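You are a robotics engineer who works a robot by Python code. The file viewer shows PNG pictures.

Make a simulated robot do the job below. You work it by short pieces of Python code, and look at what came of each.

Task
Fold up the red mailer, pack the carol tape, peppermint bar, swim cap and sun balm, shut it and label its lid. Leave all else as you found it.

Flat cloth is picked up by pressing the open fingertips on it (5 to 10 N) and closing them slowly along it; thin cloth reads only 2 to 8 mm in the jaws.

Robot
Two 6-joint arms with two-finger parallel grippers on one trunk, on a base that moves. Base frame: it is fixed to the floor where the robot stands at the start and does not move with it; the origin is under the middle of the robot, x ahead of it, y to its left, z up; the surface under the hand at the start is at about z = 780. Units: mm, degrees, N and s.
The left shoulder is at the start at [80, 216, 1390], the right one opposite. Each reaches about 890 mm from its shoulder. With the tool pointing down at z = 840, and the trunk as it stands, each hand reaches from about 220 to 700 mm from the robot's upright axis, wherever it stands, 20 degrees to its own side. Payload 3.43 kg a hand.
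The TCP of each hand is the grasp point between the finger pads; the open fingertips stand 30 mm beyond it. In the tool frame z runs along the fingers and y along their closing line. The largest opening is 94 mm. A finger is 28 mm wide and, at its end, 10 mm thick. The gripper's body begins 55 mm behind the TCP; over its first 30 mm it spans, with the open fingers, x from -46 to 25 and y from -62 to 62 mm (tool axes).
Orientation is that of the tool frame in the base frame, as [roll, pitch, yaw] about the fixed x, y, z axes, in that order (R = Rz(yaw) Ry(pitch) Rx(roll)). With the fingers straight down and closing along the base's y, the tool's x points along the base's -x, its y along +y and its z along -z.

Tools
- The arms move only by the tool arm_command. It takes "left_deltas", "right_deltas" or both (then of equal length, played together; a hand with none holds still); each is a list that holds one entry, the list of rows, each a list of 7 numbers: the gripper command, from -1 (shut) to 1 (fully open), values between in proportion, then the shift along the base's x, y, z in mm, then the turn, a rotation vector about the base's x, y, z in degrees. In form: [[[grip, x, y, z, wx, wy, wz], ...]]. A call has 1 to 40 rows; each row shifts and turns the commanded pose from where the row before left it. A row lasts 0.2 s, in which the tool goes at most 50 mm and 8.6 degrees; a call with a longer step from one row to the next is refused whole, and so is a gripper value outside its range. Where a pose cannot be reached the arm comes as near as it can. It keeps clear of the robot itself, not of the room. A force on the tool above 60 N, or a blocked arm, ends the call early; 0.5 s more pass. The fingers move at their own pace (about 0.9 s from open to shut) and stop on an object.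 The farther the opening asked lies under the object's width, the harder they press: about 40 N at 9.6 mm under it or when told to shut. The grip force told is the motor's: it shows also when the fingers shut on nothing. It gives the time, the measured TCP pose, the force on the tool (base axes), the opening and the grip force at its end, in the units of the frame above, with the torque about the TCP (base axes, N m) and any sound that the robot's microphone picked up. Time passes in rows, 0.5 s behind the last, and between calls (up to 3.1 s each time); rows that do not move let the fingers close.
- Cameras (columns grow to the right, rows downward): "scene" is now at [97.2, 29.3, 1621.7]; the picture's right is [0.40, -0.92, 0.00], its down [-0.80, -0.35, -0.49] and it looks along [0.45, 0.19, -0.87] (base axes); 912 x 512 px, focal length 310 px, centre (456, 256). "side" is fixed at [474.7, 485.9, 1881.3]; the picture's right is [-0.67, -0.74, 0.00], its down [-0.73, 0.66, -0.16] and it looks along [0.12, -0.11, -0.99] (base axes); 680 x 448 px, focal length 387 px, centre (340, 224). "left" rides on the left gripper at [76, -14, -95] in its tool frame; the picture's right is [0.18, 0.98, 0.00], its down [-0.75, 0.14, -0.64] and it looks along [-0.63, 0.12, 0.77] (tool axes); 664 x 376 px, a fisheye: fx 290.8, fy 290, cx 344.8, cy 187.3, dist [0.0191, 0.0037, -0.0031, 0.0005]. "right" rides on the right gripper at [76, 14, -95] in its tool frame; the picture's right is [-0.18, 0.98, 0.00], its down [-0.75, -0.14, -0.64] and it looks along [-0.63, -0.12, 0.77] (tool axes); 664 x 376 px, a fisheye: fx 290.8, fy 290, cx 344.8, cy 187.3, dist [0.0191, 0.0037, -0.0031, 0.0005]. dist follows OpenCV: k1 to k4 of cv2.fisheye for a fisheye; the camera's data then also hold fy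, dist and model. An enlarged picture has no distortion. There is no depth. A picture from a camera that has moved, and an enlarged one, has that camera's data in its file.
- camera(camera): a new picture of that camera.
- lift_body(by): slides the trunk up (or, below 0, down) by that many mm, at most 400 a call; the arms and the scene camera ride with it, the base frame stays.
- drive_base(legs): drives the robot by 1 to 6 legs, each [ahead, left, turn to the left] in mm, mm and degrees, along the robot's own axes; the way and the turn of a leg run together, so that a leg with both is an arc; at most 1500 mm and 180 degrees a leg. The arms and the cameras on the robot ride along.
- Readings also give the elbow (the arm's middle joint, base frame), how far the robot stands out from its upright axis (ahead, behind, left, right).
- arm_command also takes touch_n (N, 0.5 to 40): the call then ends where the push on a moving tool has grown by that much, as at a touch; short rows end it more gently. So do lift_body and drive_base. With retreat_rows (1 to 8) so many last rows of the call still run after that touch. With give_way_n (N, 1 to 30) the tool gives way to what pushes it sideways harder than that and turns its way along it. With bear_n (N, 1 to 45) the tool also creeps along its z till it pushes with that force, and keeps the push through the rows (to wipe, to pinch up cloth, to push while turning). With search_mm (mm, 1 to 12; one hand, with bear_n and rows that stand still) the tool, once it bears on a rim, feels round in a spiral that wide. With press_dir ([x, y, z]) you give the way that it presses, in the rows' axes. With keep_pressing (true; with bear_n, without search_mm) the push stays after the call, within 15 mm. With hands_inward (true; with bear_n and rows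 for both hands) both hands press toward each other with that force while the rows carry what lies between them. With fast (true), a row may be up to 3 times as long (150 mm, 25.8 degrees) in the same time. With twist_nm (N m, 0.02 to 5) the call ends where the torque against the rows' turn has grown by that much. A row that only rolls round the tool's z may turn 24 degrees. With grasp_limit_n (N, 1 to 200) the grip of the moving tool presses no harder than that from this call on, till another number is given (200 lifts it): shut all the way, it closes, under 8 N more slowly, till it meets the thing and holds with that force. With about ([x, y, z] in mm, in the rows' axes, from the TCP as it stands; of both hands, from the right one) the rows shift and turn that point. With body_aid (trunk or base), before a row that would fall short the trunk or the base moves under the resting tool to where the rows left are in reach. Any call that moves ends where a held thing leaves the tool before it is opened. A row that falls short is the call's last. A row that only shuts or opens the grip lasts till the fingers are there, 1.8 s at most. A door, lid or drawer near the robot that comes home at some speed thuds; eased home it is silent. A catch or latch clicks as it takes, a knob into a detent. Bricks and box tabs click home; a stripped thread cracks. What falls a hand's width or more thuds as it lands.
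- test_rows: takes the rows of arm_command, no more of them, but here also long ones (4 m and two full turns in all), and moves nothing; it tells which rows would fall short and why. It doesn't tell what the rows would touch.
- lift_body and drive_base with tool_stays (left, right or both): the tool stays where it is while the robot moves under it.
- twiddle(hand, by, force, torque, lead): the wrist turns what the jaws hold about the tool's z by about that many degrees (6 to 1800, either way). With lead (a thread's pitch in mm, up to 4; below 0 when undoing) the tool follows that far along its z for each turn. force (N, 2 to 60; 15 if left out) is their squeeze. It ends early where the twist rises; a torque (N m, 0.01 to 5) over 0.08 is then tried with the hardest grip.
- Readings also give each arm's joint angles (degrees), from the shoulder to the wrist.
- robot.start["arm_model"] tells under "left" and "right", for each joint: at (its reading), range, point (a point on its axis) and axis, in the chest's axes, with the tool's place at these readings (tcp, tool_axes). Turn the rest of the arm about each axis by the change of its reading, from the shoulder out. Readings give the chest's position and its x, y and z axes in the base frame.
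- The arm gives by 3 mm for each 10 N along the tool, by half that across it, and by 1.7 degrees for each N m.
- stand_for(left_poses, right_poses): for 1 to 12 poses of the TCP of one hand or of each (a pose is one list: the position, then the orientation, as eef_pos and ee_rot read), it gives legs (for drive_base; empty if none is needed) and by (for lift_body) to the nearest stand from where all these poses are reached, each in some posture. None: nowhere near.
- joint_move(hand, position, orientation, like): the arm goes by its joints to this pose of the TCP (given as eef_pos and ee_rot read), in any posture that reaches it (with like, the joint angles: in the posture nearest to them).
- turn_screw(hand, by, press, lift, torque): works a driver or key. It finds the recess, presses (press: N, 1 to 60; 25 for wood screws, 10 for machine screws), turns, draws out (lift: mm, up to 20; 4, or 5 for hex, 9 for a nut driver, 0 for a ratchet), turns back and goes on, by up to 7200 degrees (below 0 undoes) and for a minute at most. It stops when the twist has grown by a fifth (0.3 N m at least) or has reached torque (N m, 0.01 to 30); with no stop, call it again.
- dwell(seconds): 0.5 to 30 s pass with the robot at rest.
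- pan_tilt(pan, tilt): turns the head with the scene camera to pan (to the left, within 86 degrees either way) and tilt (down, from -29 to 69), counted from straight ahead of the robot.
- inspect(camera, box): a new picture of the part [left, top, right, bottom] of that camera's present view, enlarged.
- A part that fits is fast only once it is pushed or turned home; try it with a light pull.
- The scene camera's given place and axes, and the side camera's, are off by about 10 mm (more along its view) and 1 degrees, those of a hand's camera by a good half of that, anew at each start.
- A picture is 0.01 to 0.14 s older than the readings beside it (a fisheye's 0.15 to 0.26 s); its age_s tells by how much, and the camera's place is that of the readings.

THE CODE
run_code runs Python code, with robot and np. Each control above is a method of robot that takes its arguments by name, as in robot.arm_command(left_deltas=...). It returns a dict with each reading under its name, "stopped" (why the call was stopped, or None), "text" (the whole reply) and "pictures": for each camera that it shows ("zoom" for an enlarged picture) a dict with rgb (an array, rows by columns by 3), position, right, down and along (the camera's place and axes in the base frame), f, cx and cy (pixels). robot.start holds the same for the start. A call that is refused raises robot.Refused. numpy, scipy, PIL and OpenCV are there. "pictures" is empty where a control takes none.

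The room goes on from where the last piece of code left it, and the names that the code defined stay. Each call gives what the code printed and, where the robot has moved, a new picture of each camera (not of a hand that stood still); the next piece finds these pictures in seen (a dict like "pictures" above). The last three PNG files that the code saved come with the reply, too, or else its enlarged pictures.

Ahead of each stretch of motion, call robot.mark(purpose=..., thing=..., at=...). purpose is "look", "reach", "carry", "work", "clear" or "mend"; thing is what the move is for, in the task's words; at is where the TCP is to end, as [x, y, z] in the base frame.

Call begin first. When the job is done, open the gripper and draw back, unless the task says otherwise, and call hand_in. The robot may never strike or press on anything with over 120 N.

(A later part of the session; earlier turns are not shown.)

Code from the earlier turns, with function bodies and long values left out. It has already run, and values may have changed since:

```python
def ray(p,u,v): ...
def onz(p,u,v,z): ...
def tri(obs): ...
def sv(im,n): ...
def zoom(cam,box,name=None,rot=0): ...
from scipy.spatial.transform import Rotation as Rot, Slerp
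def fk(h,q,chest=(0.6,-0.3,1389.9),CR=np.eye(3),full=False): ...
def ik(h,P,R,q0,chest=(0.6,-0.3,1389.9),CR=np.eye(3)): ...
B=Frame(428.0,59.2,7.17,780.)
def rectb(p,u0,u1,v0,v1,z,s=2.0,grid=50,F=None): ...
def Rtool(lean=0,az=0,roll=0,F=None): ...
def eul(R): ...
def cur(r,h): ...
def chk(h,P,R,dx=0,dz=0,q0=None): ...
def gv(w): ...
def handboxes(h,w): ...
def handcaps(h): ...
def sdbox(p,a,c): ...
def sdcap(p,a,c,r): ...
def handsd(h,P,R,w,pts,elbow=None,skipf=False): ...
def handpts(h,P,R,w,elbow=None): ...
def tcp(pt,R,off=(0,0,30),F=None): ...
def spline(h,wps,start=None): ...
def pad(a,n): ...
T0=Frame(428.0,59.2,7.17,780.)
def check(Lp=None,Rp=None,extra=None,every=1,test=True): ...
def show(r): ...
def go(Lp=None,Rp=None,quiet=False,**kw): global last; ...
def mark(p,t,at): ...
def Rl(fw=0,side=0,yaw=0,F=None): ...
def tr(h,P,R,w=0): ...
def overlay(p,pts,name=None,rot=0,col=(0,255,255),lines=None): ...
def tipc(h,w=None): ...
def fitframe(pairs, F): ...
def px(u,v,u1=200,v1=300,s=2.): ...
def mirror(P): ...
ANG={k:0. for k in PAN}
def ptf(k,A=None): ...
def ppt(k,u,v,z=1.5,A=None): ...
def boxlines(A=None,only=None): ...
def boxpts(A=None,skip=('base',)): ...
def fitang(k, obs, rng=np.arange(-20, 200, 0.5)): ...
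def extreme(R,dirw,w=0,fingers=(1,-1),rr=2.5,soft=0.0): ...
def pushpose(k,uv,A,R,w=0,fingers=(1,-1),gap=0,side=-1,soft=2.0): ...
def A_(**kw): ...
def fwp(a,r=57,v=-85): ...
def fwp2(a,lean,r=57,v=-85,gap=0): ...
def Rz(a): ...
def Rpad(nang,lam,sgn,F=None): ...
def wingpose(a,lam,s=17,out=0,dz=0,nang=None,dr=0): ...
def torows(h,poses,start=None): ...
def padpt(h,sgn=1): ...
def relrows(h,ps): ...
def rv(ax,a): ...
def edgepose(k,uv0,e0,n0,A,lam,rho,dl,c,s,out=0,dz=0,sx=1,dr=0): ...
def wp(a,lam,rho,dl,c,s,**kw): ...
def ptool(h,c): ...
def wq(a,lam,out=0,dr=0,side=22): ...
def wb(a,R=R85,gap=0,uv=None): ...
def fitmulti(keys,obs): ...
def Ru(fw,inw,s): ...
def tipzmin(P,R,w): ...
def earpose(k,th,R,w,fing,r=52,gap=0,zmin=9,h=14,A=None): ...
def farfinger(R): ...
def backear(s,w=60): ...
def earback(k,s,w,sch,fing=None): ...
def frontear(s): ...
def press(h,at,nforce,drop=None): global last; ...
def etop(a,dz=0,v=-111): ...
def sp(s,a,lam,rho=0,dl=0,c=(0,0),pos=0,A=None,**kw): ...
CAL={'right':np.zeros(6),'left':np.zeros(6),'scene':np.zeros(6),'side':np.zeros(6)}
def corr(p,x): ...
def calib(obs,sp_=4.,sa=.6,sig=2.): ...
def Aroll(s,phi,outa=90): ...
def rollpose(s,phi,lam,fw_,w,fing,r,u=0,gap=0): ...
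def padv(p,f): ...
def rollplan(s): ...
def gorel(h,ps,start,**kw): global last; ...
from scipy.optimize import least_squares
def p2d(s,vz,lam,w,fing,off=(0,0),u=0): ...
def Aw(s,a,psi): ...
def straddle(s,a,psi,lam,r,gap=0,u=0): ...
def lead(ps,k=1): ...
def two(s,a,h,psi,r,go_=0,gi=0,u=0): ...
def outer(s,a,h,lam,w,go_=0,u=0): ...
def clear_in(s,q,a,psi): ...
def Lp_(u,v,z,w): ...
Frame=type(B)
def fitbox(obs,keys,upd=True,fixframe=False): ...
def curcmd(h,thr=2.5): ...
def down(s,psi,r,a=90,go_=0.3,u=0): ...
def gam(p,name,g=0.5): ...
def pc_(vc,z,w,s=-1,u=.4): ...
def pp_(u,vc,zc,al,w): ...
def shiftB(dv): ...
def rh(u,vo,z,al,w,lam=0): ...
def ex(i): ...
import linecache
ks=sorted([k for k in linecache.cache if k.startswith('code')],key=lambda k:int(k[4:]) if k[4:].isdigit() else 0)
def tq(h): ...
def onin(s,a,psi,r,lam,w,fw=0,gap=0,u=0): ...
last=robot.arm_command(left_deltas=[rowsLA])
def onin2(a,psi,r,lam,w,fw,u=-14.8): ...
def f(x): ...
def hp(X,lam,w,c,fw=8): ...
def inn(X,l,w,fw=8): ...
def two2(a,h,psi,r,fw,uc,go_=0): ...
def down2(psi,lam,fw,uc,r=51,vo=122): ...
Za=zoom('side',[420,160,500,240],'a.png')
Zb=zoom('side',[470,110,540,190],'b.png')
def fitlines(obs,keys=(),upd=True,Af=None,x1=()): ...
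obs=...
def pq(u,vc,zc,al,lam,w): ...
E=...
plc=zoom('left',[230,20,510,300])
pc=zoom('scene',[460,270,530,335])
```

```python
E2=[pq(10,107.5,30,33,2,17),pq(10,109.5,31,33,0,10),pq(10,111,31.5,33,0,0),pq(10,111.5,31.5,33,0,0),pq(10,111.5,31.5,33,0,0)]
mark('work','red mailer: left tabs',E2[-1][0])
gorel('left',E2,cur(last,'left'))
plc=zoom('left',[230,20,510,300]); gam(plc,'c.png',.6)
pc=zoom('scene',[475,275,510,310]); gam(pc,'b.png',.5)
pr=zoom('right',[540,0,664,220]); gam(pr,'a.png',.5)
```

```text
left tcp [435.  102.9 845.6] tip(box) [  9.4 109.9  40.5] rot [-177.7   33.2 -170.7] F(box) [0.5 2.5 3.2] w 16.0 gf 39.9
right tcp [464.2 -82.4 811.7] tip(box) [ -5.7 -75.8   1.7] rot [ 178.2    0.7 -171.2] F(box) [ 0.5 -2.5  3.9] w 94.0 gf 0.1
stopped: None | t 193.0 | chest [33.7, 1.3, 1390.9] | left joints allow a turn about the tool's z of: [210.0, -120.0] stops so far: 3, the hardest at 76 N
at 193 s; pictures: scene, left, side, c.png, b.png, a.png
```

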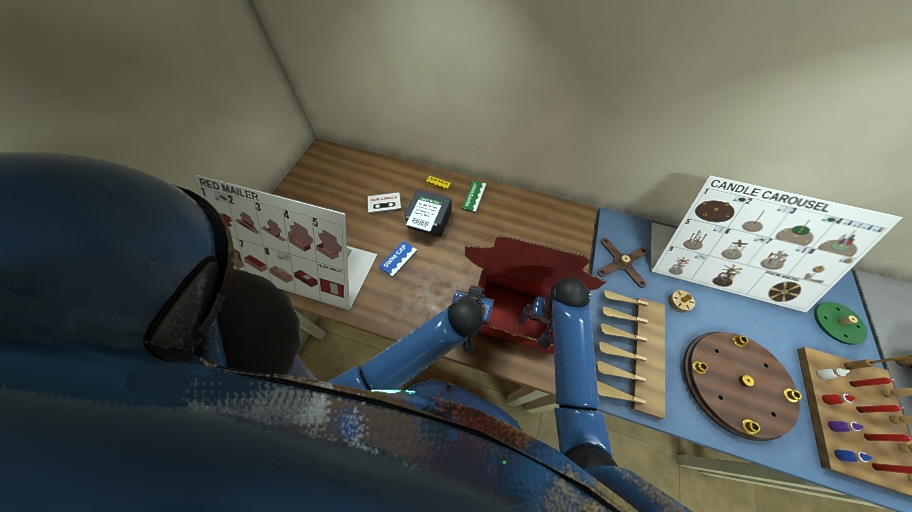

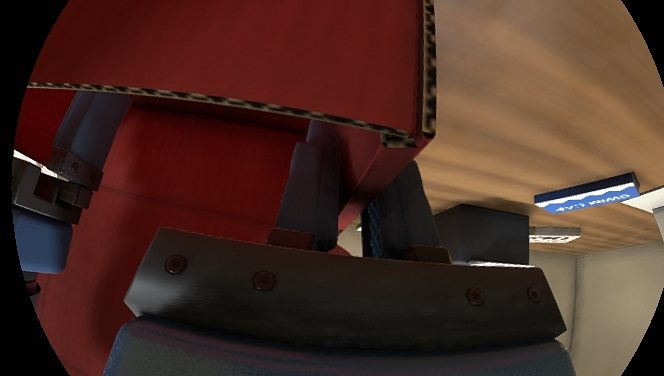

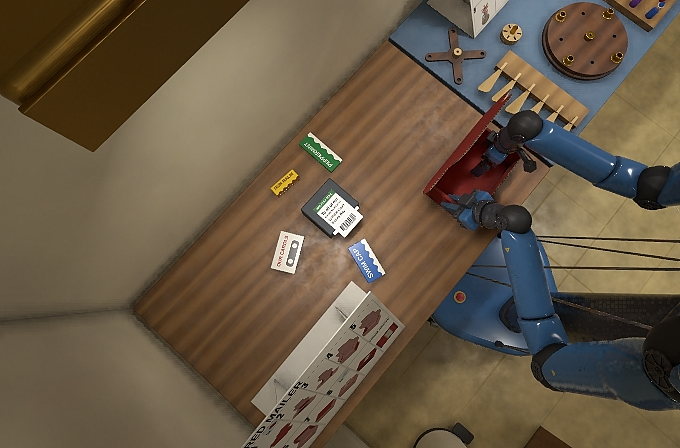

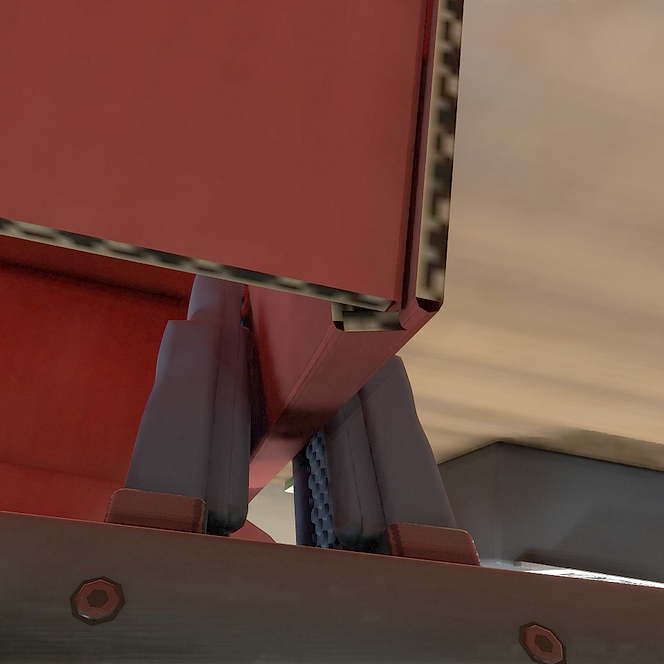

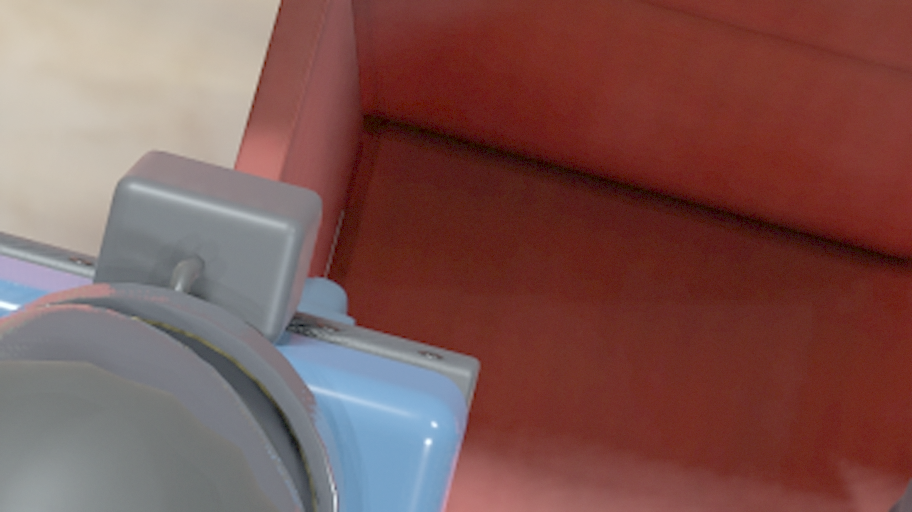

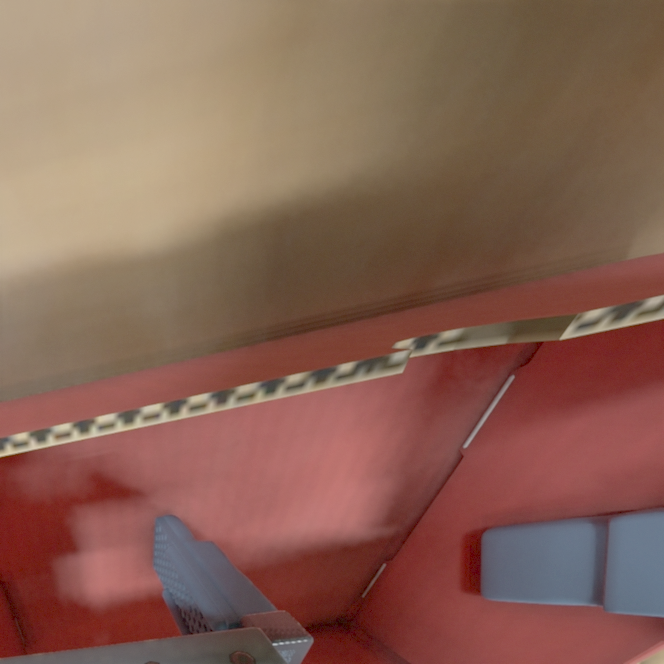

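```python
P,R=cur(last,'left'); Rt=Rl(33,1.0,0); print(Rot.from_matrix(Rt@R.T).as_rotvec(degrees=True)@B.R)
st=(P,R,0); c=np.array([0,0,8.]); Pm=P+R@c
Rh=Slerp([0,1],Rot.from_matrix([R,Rt]))([.5]).as_matrix()[0]
E3=[(Pm-Rh@c+B.R@[0,.5,0],Rh,0),(Pm-Rt@c+B.R@[0,1,0],Rt,0),(Pm-Rt@c+B.R@[0,1,0],Rt,0)]
gorel('left',E3,st)
plc=zoom('left',[230,20,510,300]); gam(plc,'c.png',.6)
pr=zoom('right',[570,40,650,220]); gam(pr,'a.png',.5)
pc=zoom('scene',[475,275,510,310]); gam(pc,'b.png',.5)
```

```text
[2.8 0.2 1.2]
left tcp [434.1 103.5 846.9] tip(box) [  8.5 112.   41.7] rot [ 179.4   32.9 -171.2] F(box) [-1.3  3.3  4.8] w 15.8 gf 36.8
right tcp [464.1 -82.6 811.9] tip(box) [ -5.8 -75.9   1.9] rot [ 178.1    0.7 -171.1] F(box) [-0.3 -1.8  5. ] w 94.0 gf 0.0
stopped: None | t 193.8 | chest [33.5, 1.3, 1390.9] | left joints allow a turn about the tool's z of: [210.0, -120.0] stops so far: 3, the hardest at 76 N
at 194 s; pictures: scene, left, side, c.png, a.png, b.png
```

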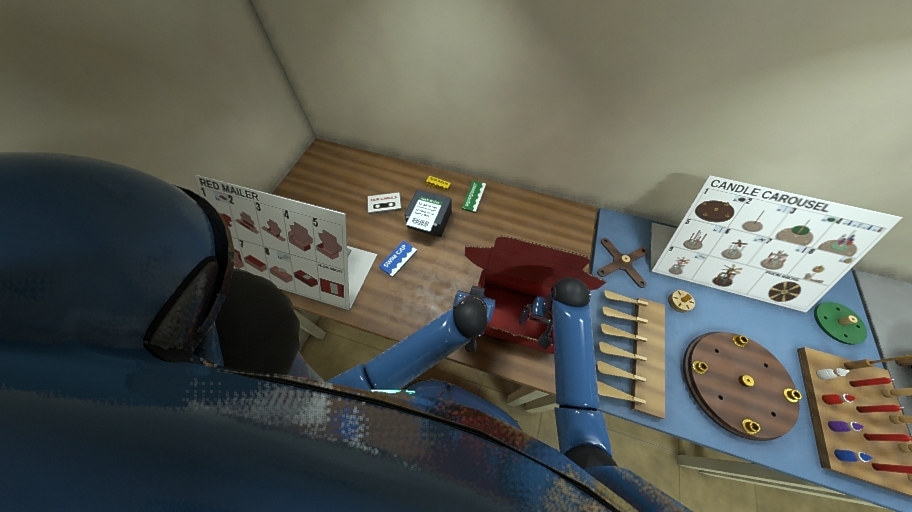

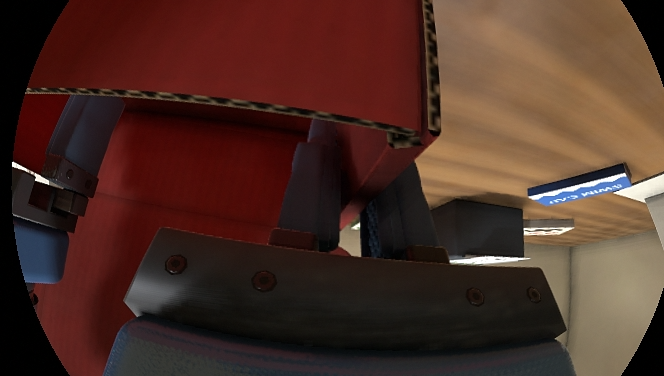

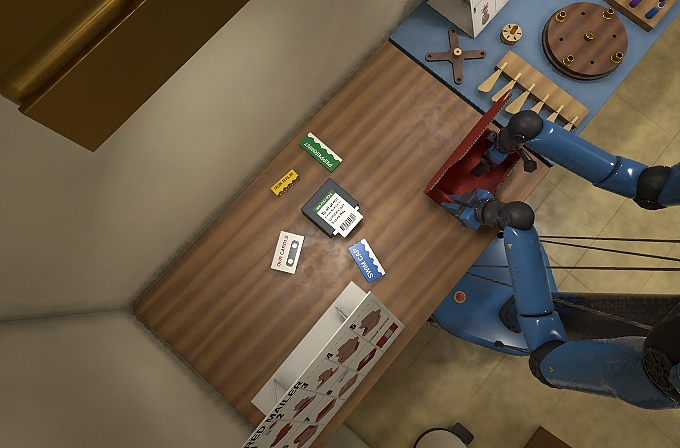

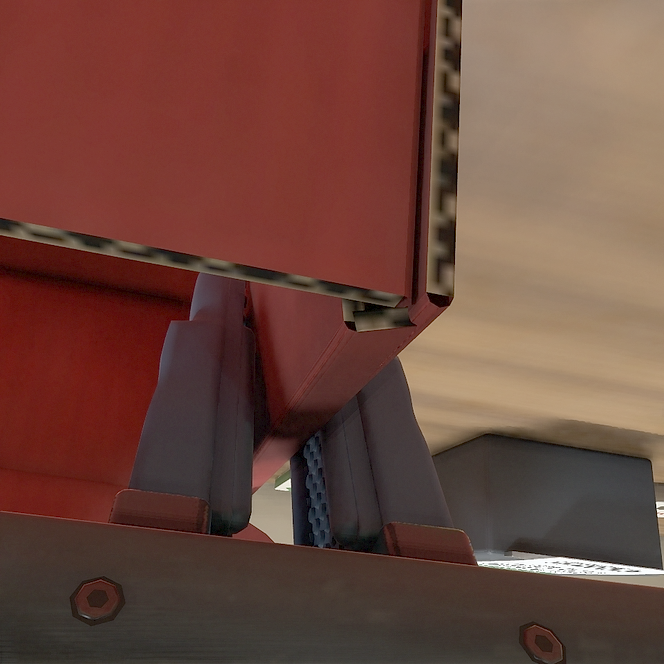

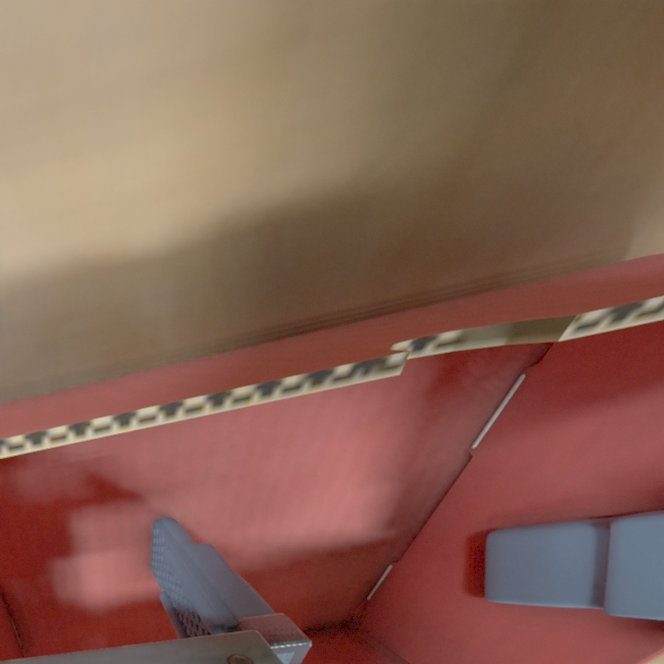

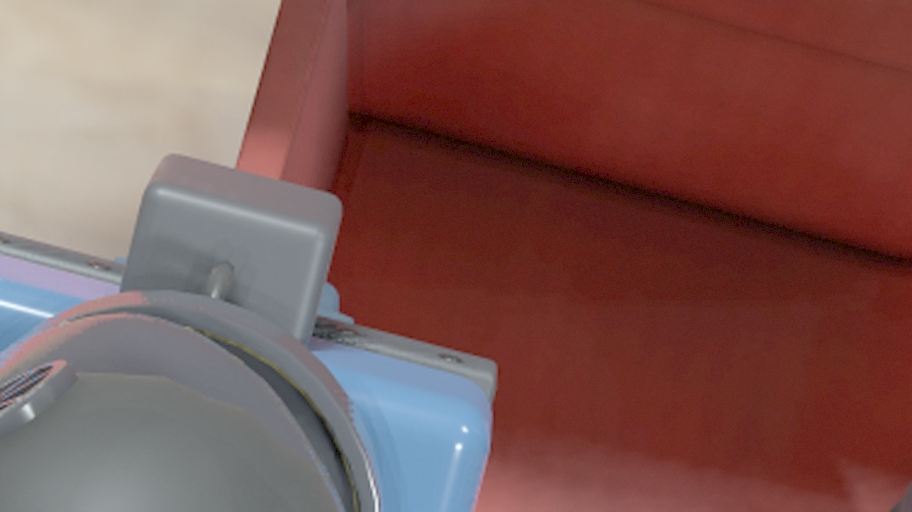

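```python
st=E3[-1]
def mv(st,d,w): return (st[0]+B.R@np.array(d,float),st[1],w)
E4=[mv(st,[0,0,0],20),mv(st,[0,-.5,-3],20),mv(st,[1,-.5,-11],20),mv(st,[2,0,-17],14),mv(st,[2,.7,-18],0),mv(st,[2,1,-17.5],0),mv(st,[2,1,-17.5],0)]
gorel('left',E4,st)
plc=zoom('left',[230,20,510,300]); gam(plc,'c.png',.6)
pr=zoom('right',[570,40,650,220]); gam(pr,'a.png',.5)
pc=zoom('scene',[475,275,510,310]); gam(pc,'b.png',.5)
```

```text
left tcp [437.8 103.3 834.9] tip(box) [ 12.  111.6  29.7] rot [ 178.4   32.7 -171.6] F(box) [-1.6  6.8 18.3] w 12.9 gf 38.5
right tcp [463.9 -83.6 810.9] tip(box) [ -6.1 -77.2   0.9] rot [ 178.7    0.8 -171.2] F(box) [ 0.8 -5.2  3.8] w 94.1 gf 0.0
stopped: None | t 196.4 | chest [31.9, 0.2, 1389.2] | left joints allow a turn about the tool's z of: [210.0, -120.0] stops so far: 3, the hardest at 76 N
at 196 s; pictures: scene, left, side, c.png, a.png, b.png
```

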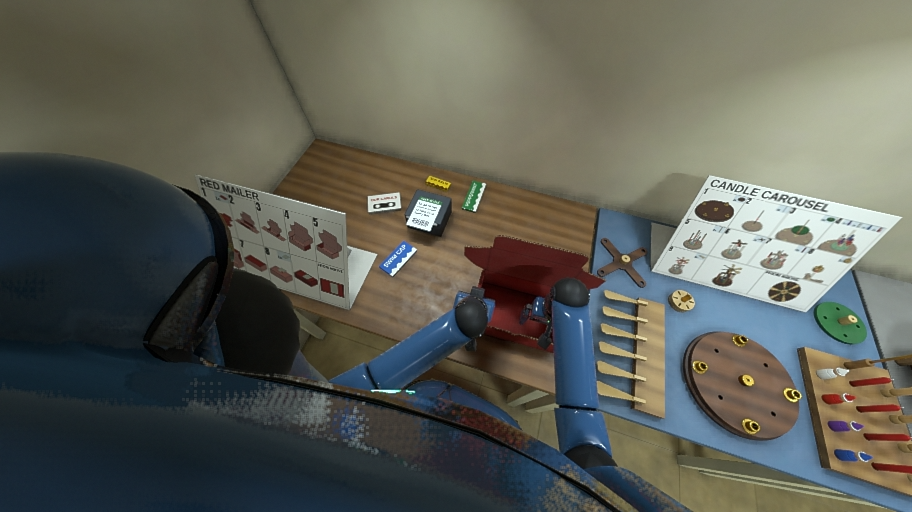

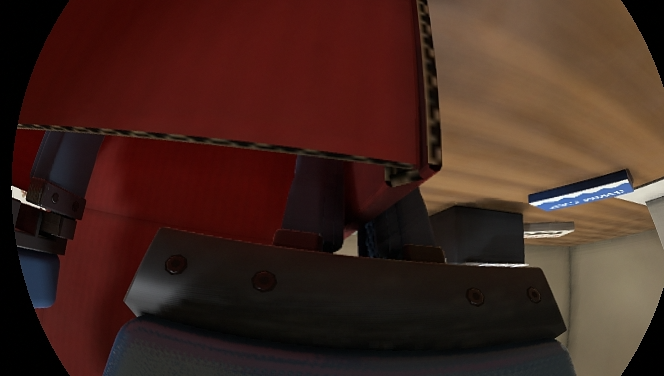

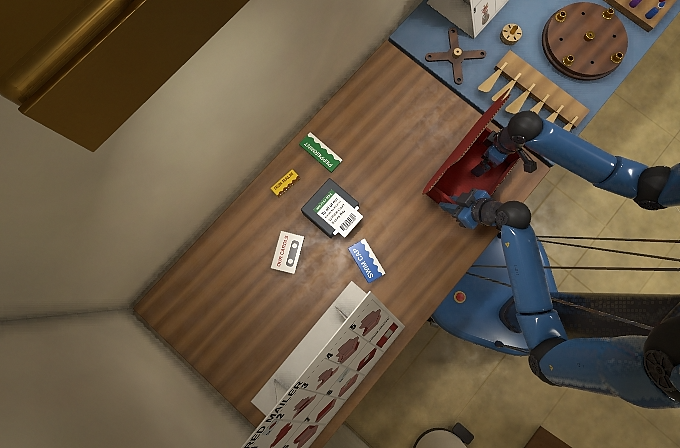

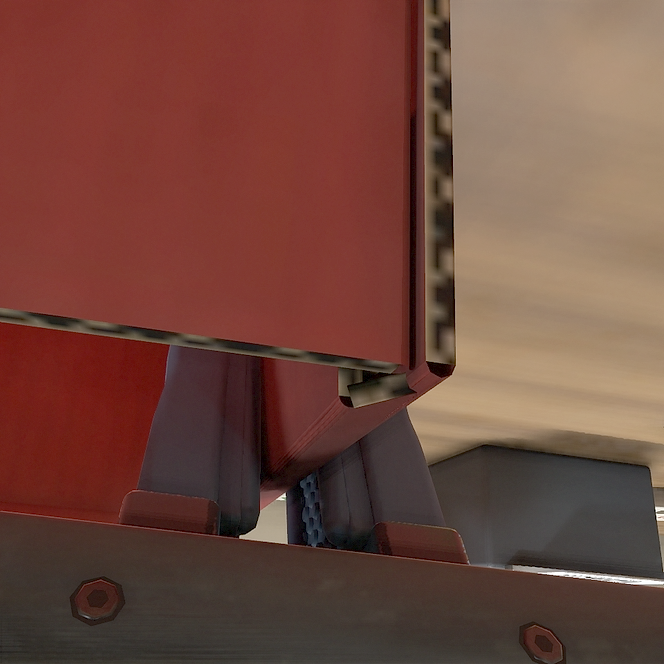

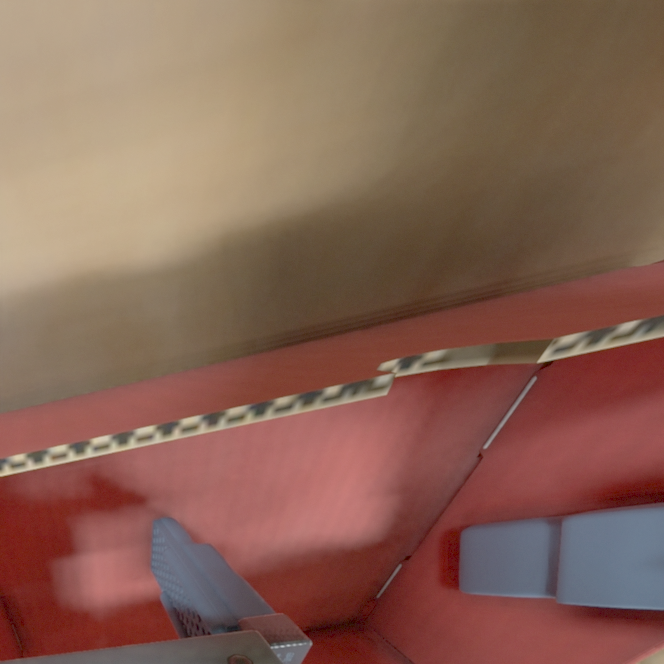

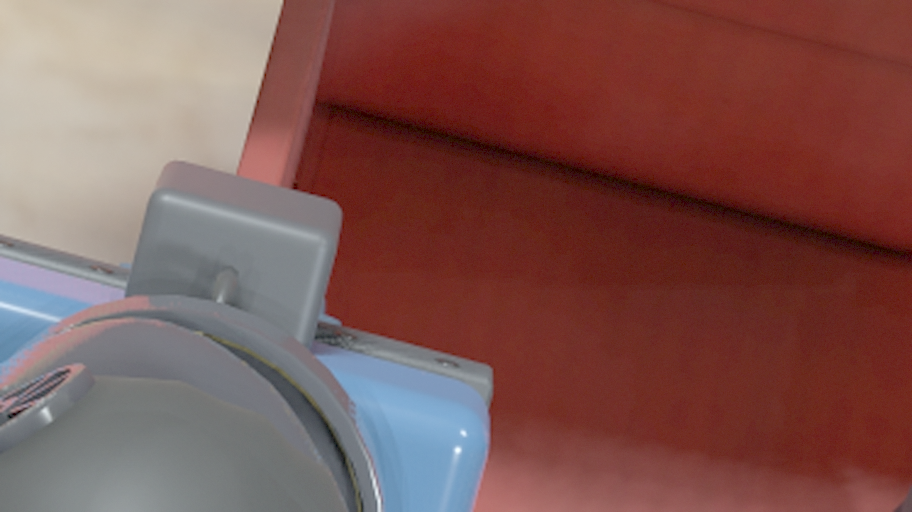

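```python
st=E4[-1]; print(B.b(st[0]+st[1]@[0,0,30]))
zc=B.b(st[0]+st[1]@[0,0,30])[2]
E5=[mv(st,[0,0,z-zc],9.5) for z in (zc,zc-3,15,11,7,3.5,2)]
gorel('left',E5,st)
plc=zoom('left',[230,20,510,300]); gam(plc,'c.png',.6)
pr=zoom('right',[570,40,650,220]); gam(pr,'a.png',.5)
```

```text
[ 11.3 113.   23. ]
left tcp [436.9 104.9 822. ] tip(box) [ 11.2 113.3  16.7] rot [ 178.4   32.3 -171.7] F(box) [-1.8  9.7 35.7] w 13.8 gf 19.5
right tcp [463.6 -83.5 810.9] tip(box) [ -6.3 -77.    0.9] rot [ 178.7    0.9 -171.1] F(box) [ 2.3 -5.2  1.3] w 94.1 gf 0.1
stopped: None | t 198.0 | chest [31.8, -0.4, 1390.3] | left joints allow a turn about the tool's z of: [220.0, -120.0] heard: click, click stops so far: 3, the hardest at 76 N
at 198 s; pictures: scene, left, side, c.png, a.png
```

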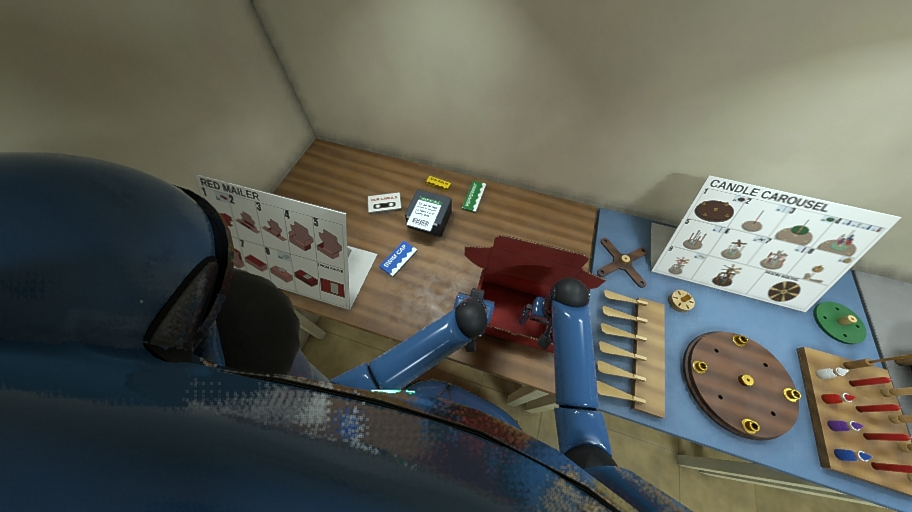

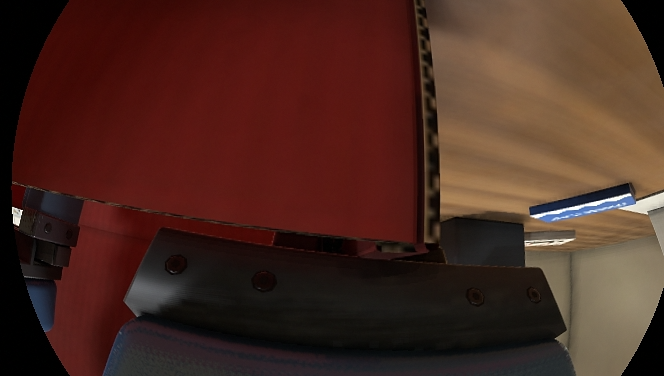

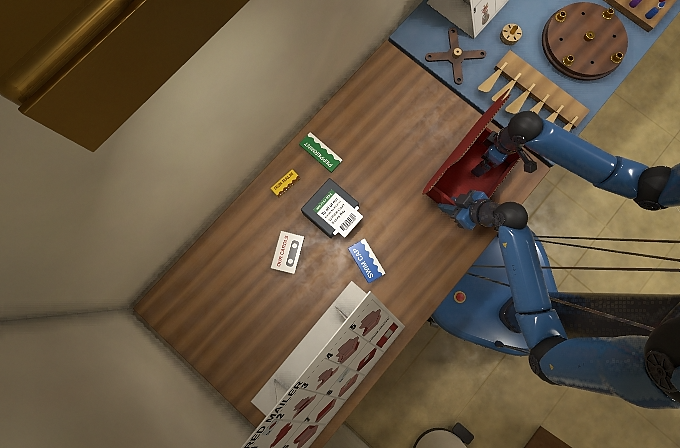

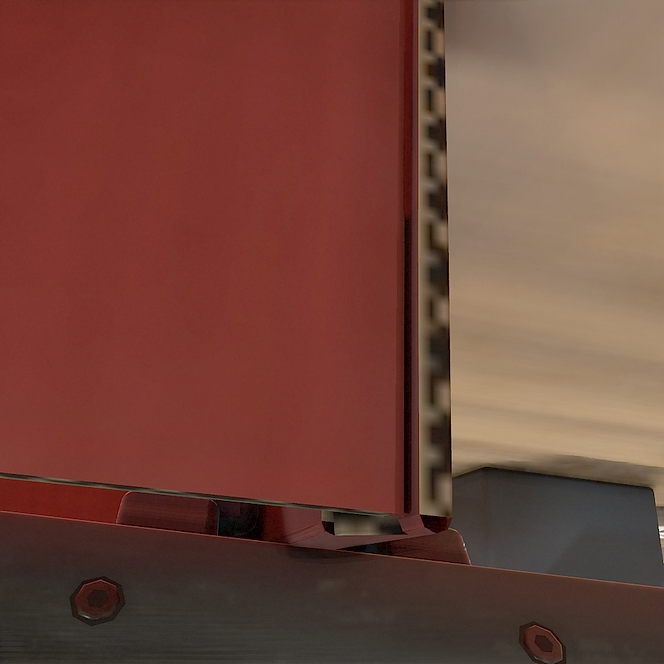

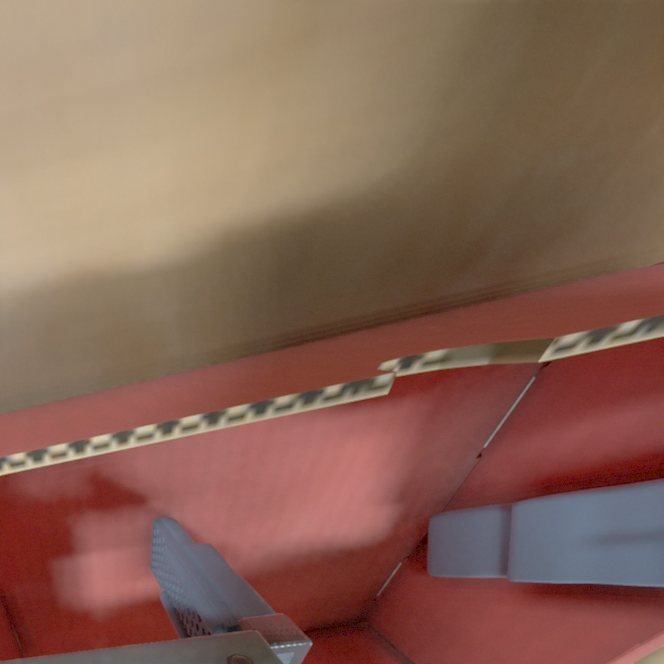

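```python
ANG.update(outL=90,stripL=80,inL=100,feL=90,beL=90,feR=90,beR=90)
G={}
G['s1']=zoom('side',[262,222,316,278],'a.png'); G['s2']=zoom('side',[262,125,352,205],'b.png'); G['s3']=zoom('side',[338,230,396,290],'c.png')
```

```text
at 198 s; pictures: a.png, b.png, c.png
```

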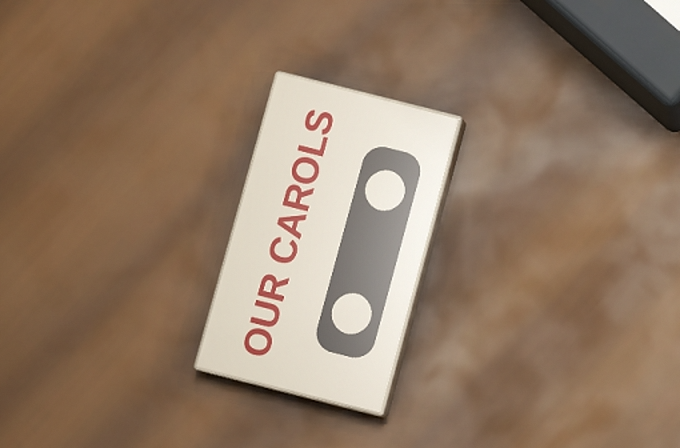

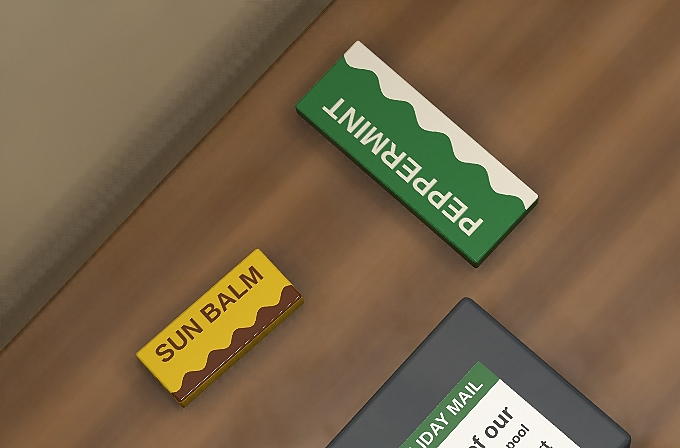

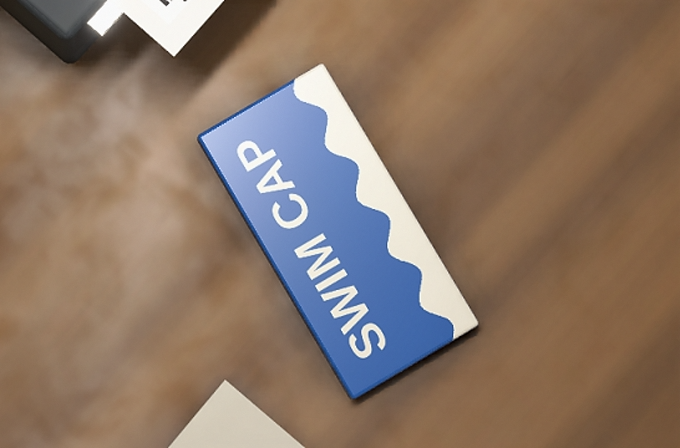

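```python
G['c1']=zoom('scene',[358,185,410,222],'a.png'); G['c2']=zoom('scene',[418,168,496,218],'b.png'); G['c3']=zoom('scene',[368,236,428,282],'c.png')
```

```text
at 198 s; pictures: a.png, b.png, c.png
```

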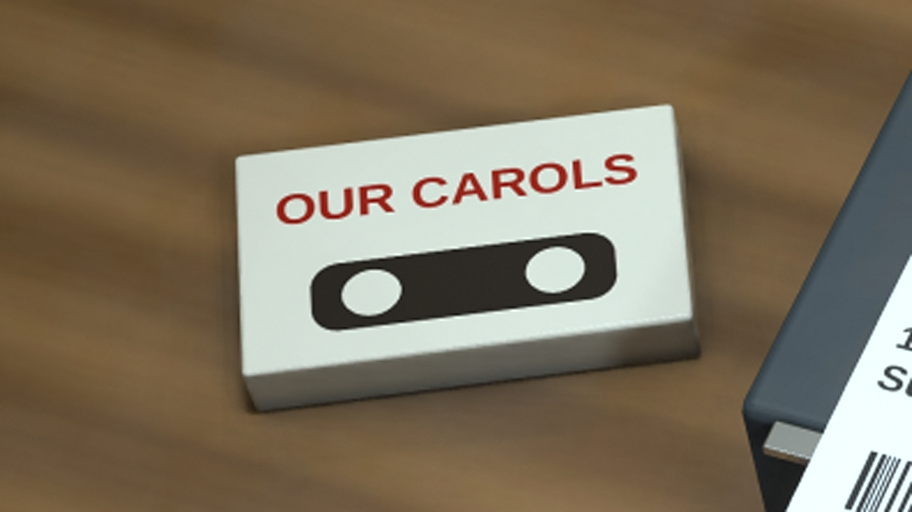

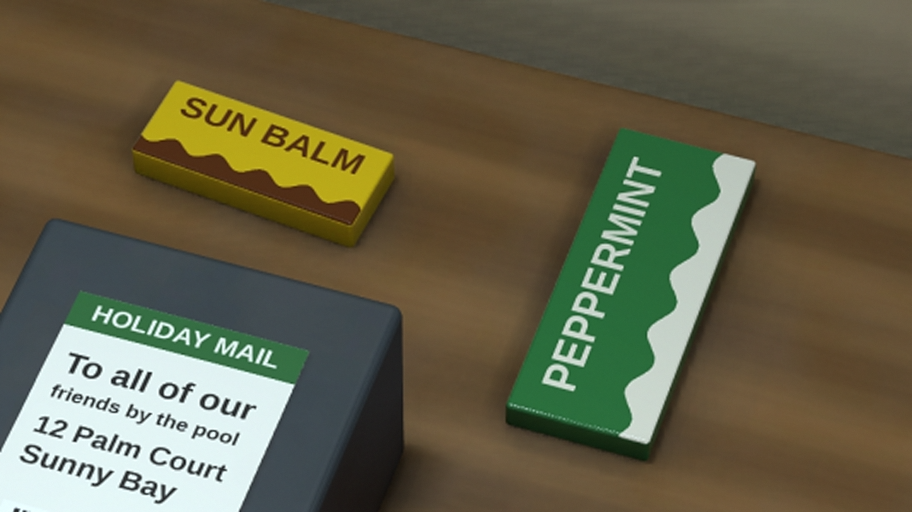

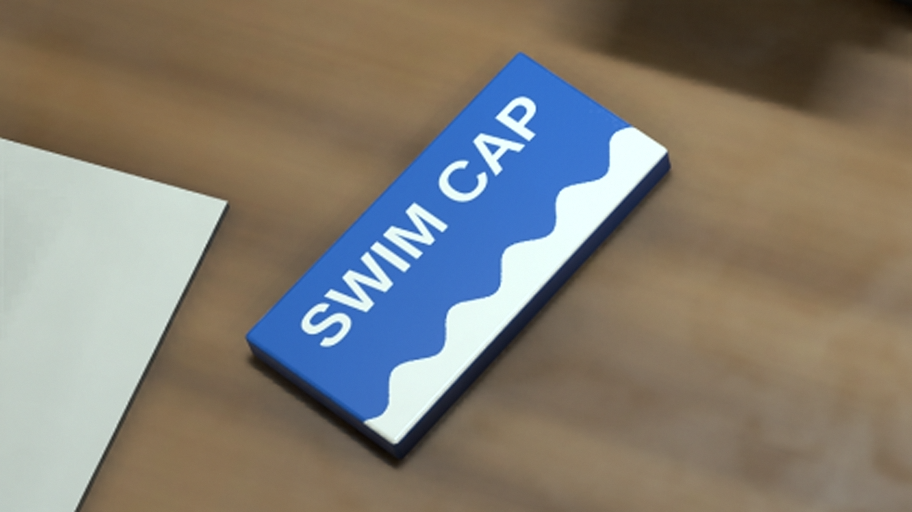

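```python
GD={'tape':('s1',[(193,369),(276,70),(463,117),(385,416)],'c1',[(235,157),(672,103),(693,320),(244,377)],[((244,377),(257,411)),((693,320),(700,357))]),
'mint':('s2',[(474,263),(295,108),(358,39),(539,196)],'c2',[(506,405),(622,128),(756,160),(650,443)],[((650,443),(647,461)),((506,405),(506,424))]),
'balm':('s2',[(135,354),(257,247),(303,297),(179,404)],'c2',[(177,79),(396,152),(356,224),(132,148)],[((356,224),(354,248)),((132,148),(134,171))]),
'cap':('s3',[(353,399),(197,137),(323,63),(479,326)],'c3',[(246,338),(520,52),(669,151),(399,446)],[((399,446),(402,460)),((669,151),(670,166))])}
IT={}
for k,(sk,sq,ck,cq,hq) in GD.items():
    hs=[]
    for top,bot in hq:
        Xb=onz(G[ck],*bot,780); D=ray(G[ck],*top); C=np.array(G[ck]['position']); t=((Xb-C)[:2]@D[:2])/(D[:2]@D[:2]); hs.append((C+t*D)[2]-780)
    h=np.mean(hs)
    S=np.array([onz(G[sk],*q,780+h) for q in sq]); Cc=np.array([onz(G[ck],*q,780+h) for q in cq])
    d=(S[1]-S[0]+S[2]-S[3])/2; e=(S[3]-S[0]+S[2]-S[1])/2
    IT[k]=dict(c=S.mean(0),yaw=np.degrees(np.arctan2(d[1],d[0])),L=np.linalg.norm(d),W=np.linalg.norm(e),H=h)
    print(k,'h',np.round(hs,1),'centre',S.mean(0),'scene',Cc.mean(0),'yaw',round(IT[k]['yaw'],1),'L,W',round(IT[k]['L'],1),round(IT[k]['W'],1),'T0',T0.b(S.mean(0)))
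G['s4']=zoom('side',[295,170,372,245],'a.png'); G['c4']=zoom('scene',[398,184,458,242],'b.png')
print(last['robot x, y, heading'],last['trunk travel left (down, up)'],B.o,B.yaw,T0.b(B.o))
```

```text
tape h [13.5 14.4] centre [644.8 530.9 793.9] scene [647.3 521.3 793.9] yaw -55.8 L,W 108.4 69.0 T0 [273.9 440.9  13.9]
mint h [ 9.7 10.1] centre [804.8 266.1 789.9] scene [800.8 253.4 789.9] yaw 6.1 L,W 128.2 50.1 T0 [399.7 158.3   9.9]
balm h [12.2 11.5] centre [801.9 405.  791.9] scene [801.5 391.9 791.9] yaw -89.5 L,W 84.6 35.8 T0 [414.2 296.4  11.9]
cap h [8.2 8.1] centre [478.5 381.4 788.1] scene [478.9 375.7 788.1] yaw -11.6 L,W 114.4 55.3 T0 [ 90.4 313.4   8.1]
[34.1, -0.4, -0.2] [-722.0, 118.0] [458.6  -5.7 780. ] 8.654035049911998 [ 22.3 -68.2   0. ]
at 198 s; pictures: a.png, b.png
```

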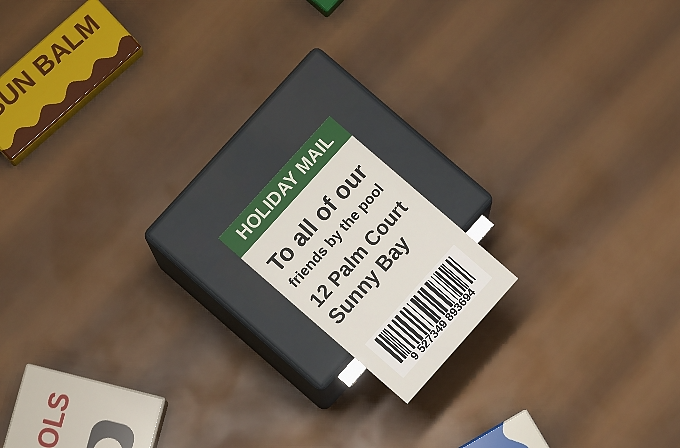

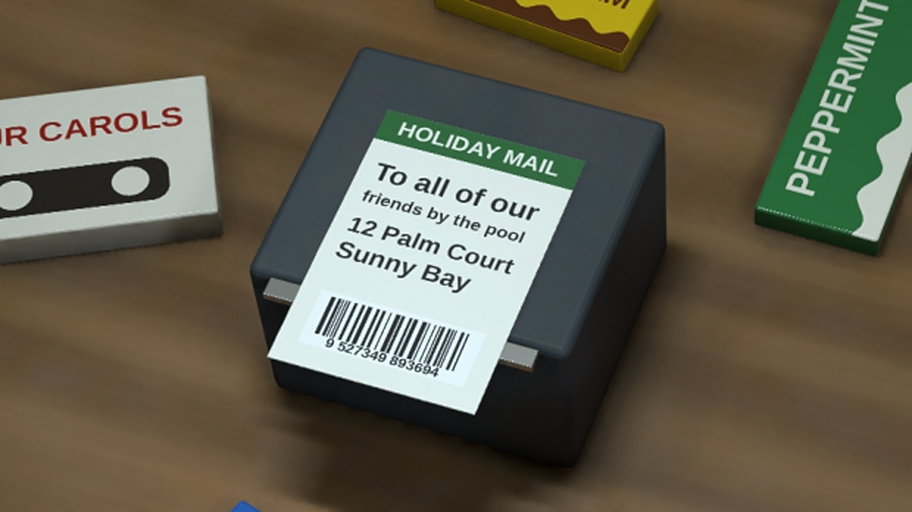

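```python
def height(p,top,bot):
    Xb=onz(p,*bot,780); D=ray(p,*top); C=np.array(p['position']); t=((Xb-C)[:2]@D[:2])/(D[:2]@D[:2]); return (C+t*D)[2]-780
print('disp h',height(G['c4'],(570,357),(576,467)),height(G['c4'],(665,122),(667,250)),height(G['c4'],(250,270),(277,387)))
for nm,a,b in [('lab FL',(408,404),(267,356)),('lab FR',(518,279),(475,415)),('lab BR',(331,115),(586,162)),('lab BL',(219,239),(389,110)),('disp BR',(316,47),(665,122)),('disp BL',(144,236),(362,47)),('disp FR',(493,203),(571,358))]:
    X,e=tri([(G['s4'],*a),(G['c4'],*b)]); print(nm,T0.b(X),np.round(e,1))
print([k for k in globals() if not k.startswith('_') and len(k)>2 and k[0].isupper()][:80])
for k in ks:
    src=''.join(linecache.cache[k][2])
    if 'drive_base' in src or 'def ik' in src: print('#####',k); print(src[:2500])
p=zoom('side',[400,190,600,400],'a.png')
```

```text
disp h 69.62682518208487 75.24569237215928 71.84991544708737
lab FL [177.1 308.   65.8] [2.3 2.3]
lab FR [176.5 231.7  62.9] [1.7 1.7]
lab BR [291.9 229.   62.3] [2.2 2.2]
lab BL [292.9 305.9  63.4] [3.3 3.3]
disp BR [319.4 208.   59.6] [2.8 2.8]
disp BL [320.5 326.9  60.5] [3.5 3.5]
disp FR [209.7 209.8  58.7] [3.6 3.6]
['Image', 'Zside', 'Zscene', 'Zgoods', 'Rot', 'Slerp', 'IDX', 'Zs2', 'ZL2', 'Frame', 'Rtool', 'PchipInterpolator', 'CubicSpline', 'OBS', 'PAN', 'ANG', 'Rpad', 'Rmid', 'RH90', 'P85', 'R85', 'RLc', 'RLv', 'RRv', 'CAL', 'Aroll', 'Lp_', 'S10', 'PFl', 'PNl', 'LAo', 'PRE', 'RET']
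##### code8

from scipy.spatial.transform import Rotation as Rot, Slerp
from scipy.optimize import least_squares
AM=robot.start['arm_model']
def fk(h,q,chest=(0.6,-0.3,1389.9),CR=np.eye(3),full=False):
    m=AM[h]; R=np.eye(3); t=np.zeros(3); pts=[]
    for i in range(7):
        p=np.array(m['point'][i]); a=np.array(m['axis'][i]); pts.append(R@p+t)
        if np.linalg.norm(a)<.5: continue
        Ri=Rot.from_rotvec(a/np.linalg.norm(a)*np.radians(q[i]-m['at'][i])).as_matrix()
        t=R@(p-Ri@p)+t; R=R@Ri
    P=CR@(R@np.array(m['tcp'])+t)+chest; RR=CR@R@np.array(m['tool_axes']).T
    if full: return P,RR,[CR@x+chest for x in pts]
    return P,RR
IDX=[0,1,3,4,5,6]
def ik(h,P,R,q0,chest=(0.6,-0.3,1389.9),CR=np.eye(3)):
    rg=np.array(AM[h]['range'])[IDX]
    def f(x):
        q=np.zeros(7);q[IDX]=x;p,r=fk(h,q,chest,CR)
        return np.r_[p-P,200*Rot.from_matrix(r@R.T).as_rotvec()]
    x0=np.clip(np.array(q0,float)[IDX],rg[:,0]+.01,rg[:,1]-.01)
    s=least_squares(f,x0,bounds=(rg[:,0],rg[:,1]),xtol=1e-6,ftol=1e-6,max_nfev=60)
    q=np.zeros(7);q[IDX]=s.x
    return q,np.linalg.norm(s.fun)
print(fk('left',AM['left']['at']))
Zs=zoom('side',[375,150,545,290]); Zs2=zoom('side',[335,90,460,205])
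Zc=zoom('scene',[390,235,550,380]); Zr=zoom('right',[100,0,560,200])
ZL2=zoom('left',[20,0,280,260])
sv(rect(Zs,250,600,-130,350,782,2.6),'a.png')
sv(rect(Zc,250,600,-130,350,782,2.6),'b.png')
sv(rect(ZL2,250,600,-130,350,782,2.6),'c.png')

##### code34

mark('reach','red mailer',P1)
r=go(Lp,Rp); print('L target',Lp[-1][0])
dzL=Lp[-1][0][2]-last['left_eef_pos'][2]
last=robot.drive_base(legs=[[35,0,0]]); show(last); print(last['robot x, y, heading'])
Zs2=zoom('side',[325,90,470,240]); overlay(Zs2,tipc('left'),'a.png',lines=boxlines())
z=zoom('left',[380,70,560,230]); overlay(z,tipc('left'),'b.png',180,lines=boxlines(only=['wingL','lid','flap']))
at 198 s; pictures: a.png
```

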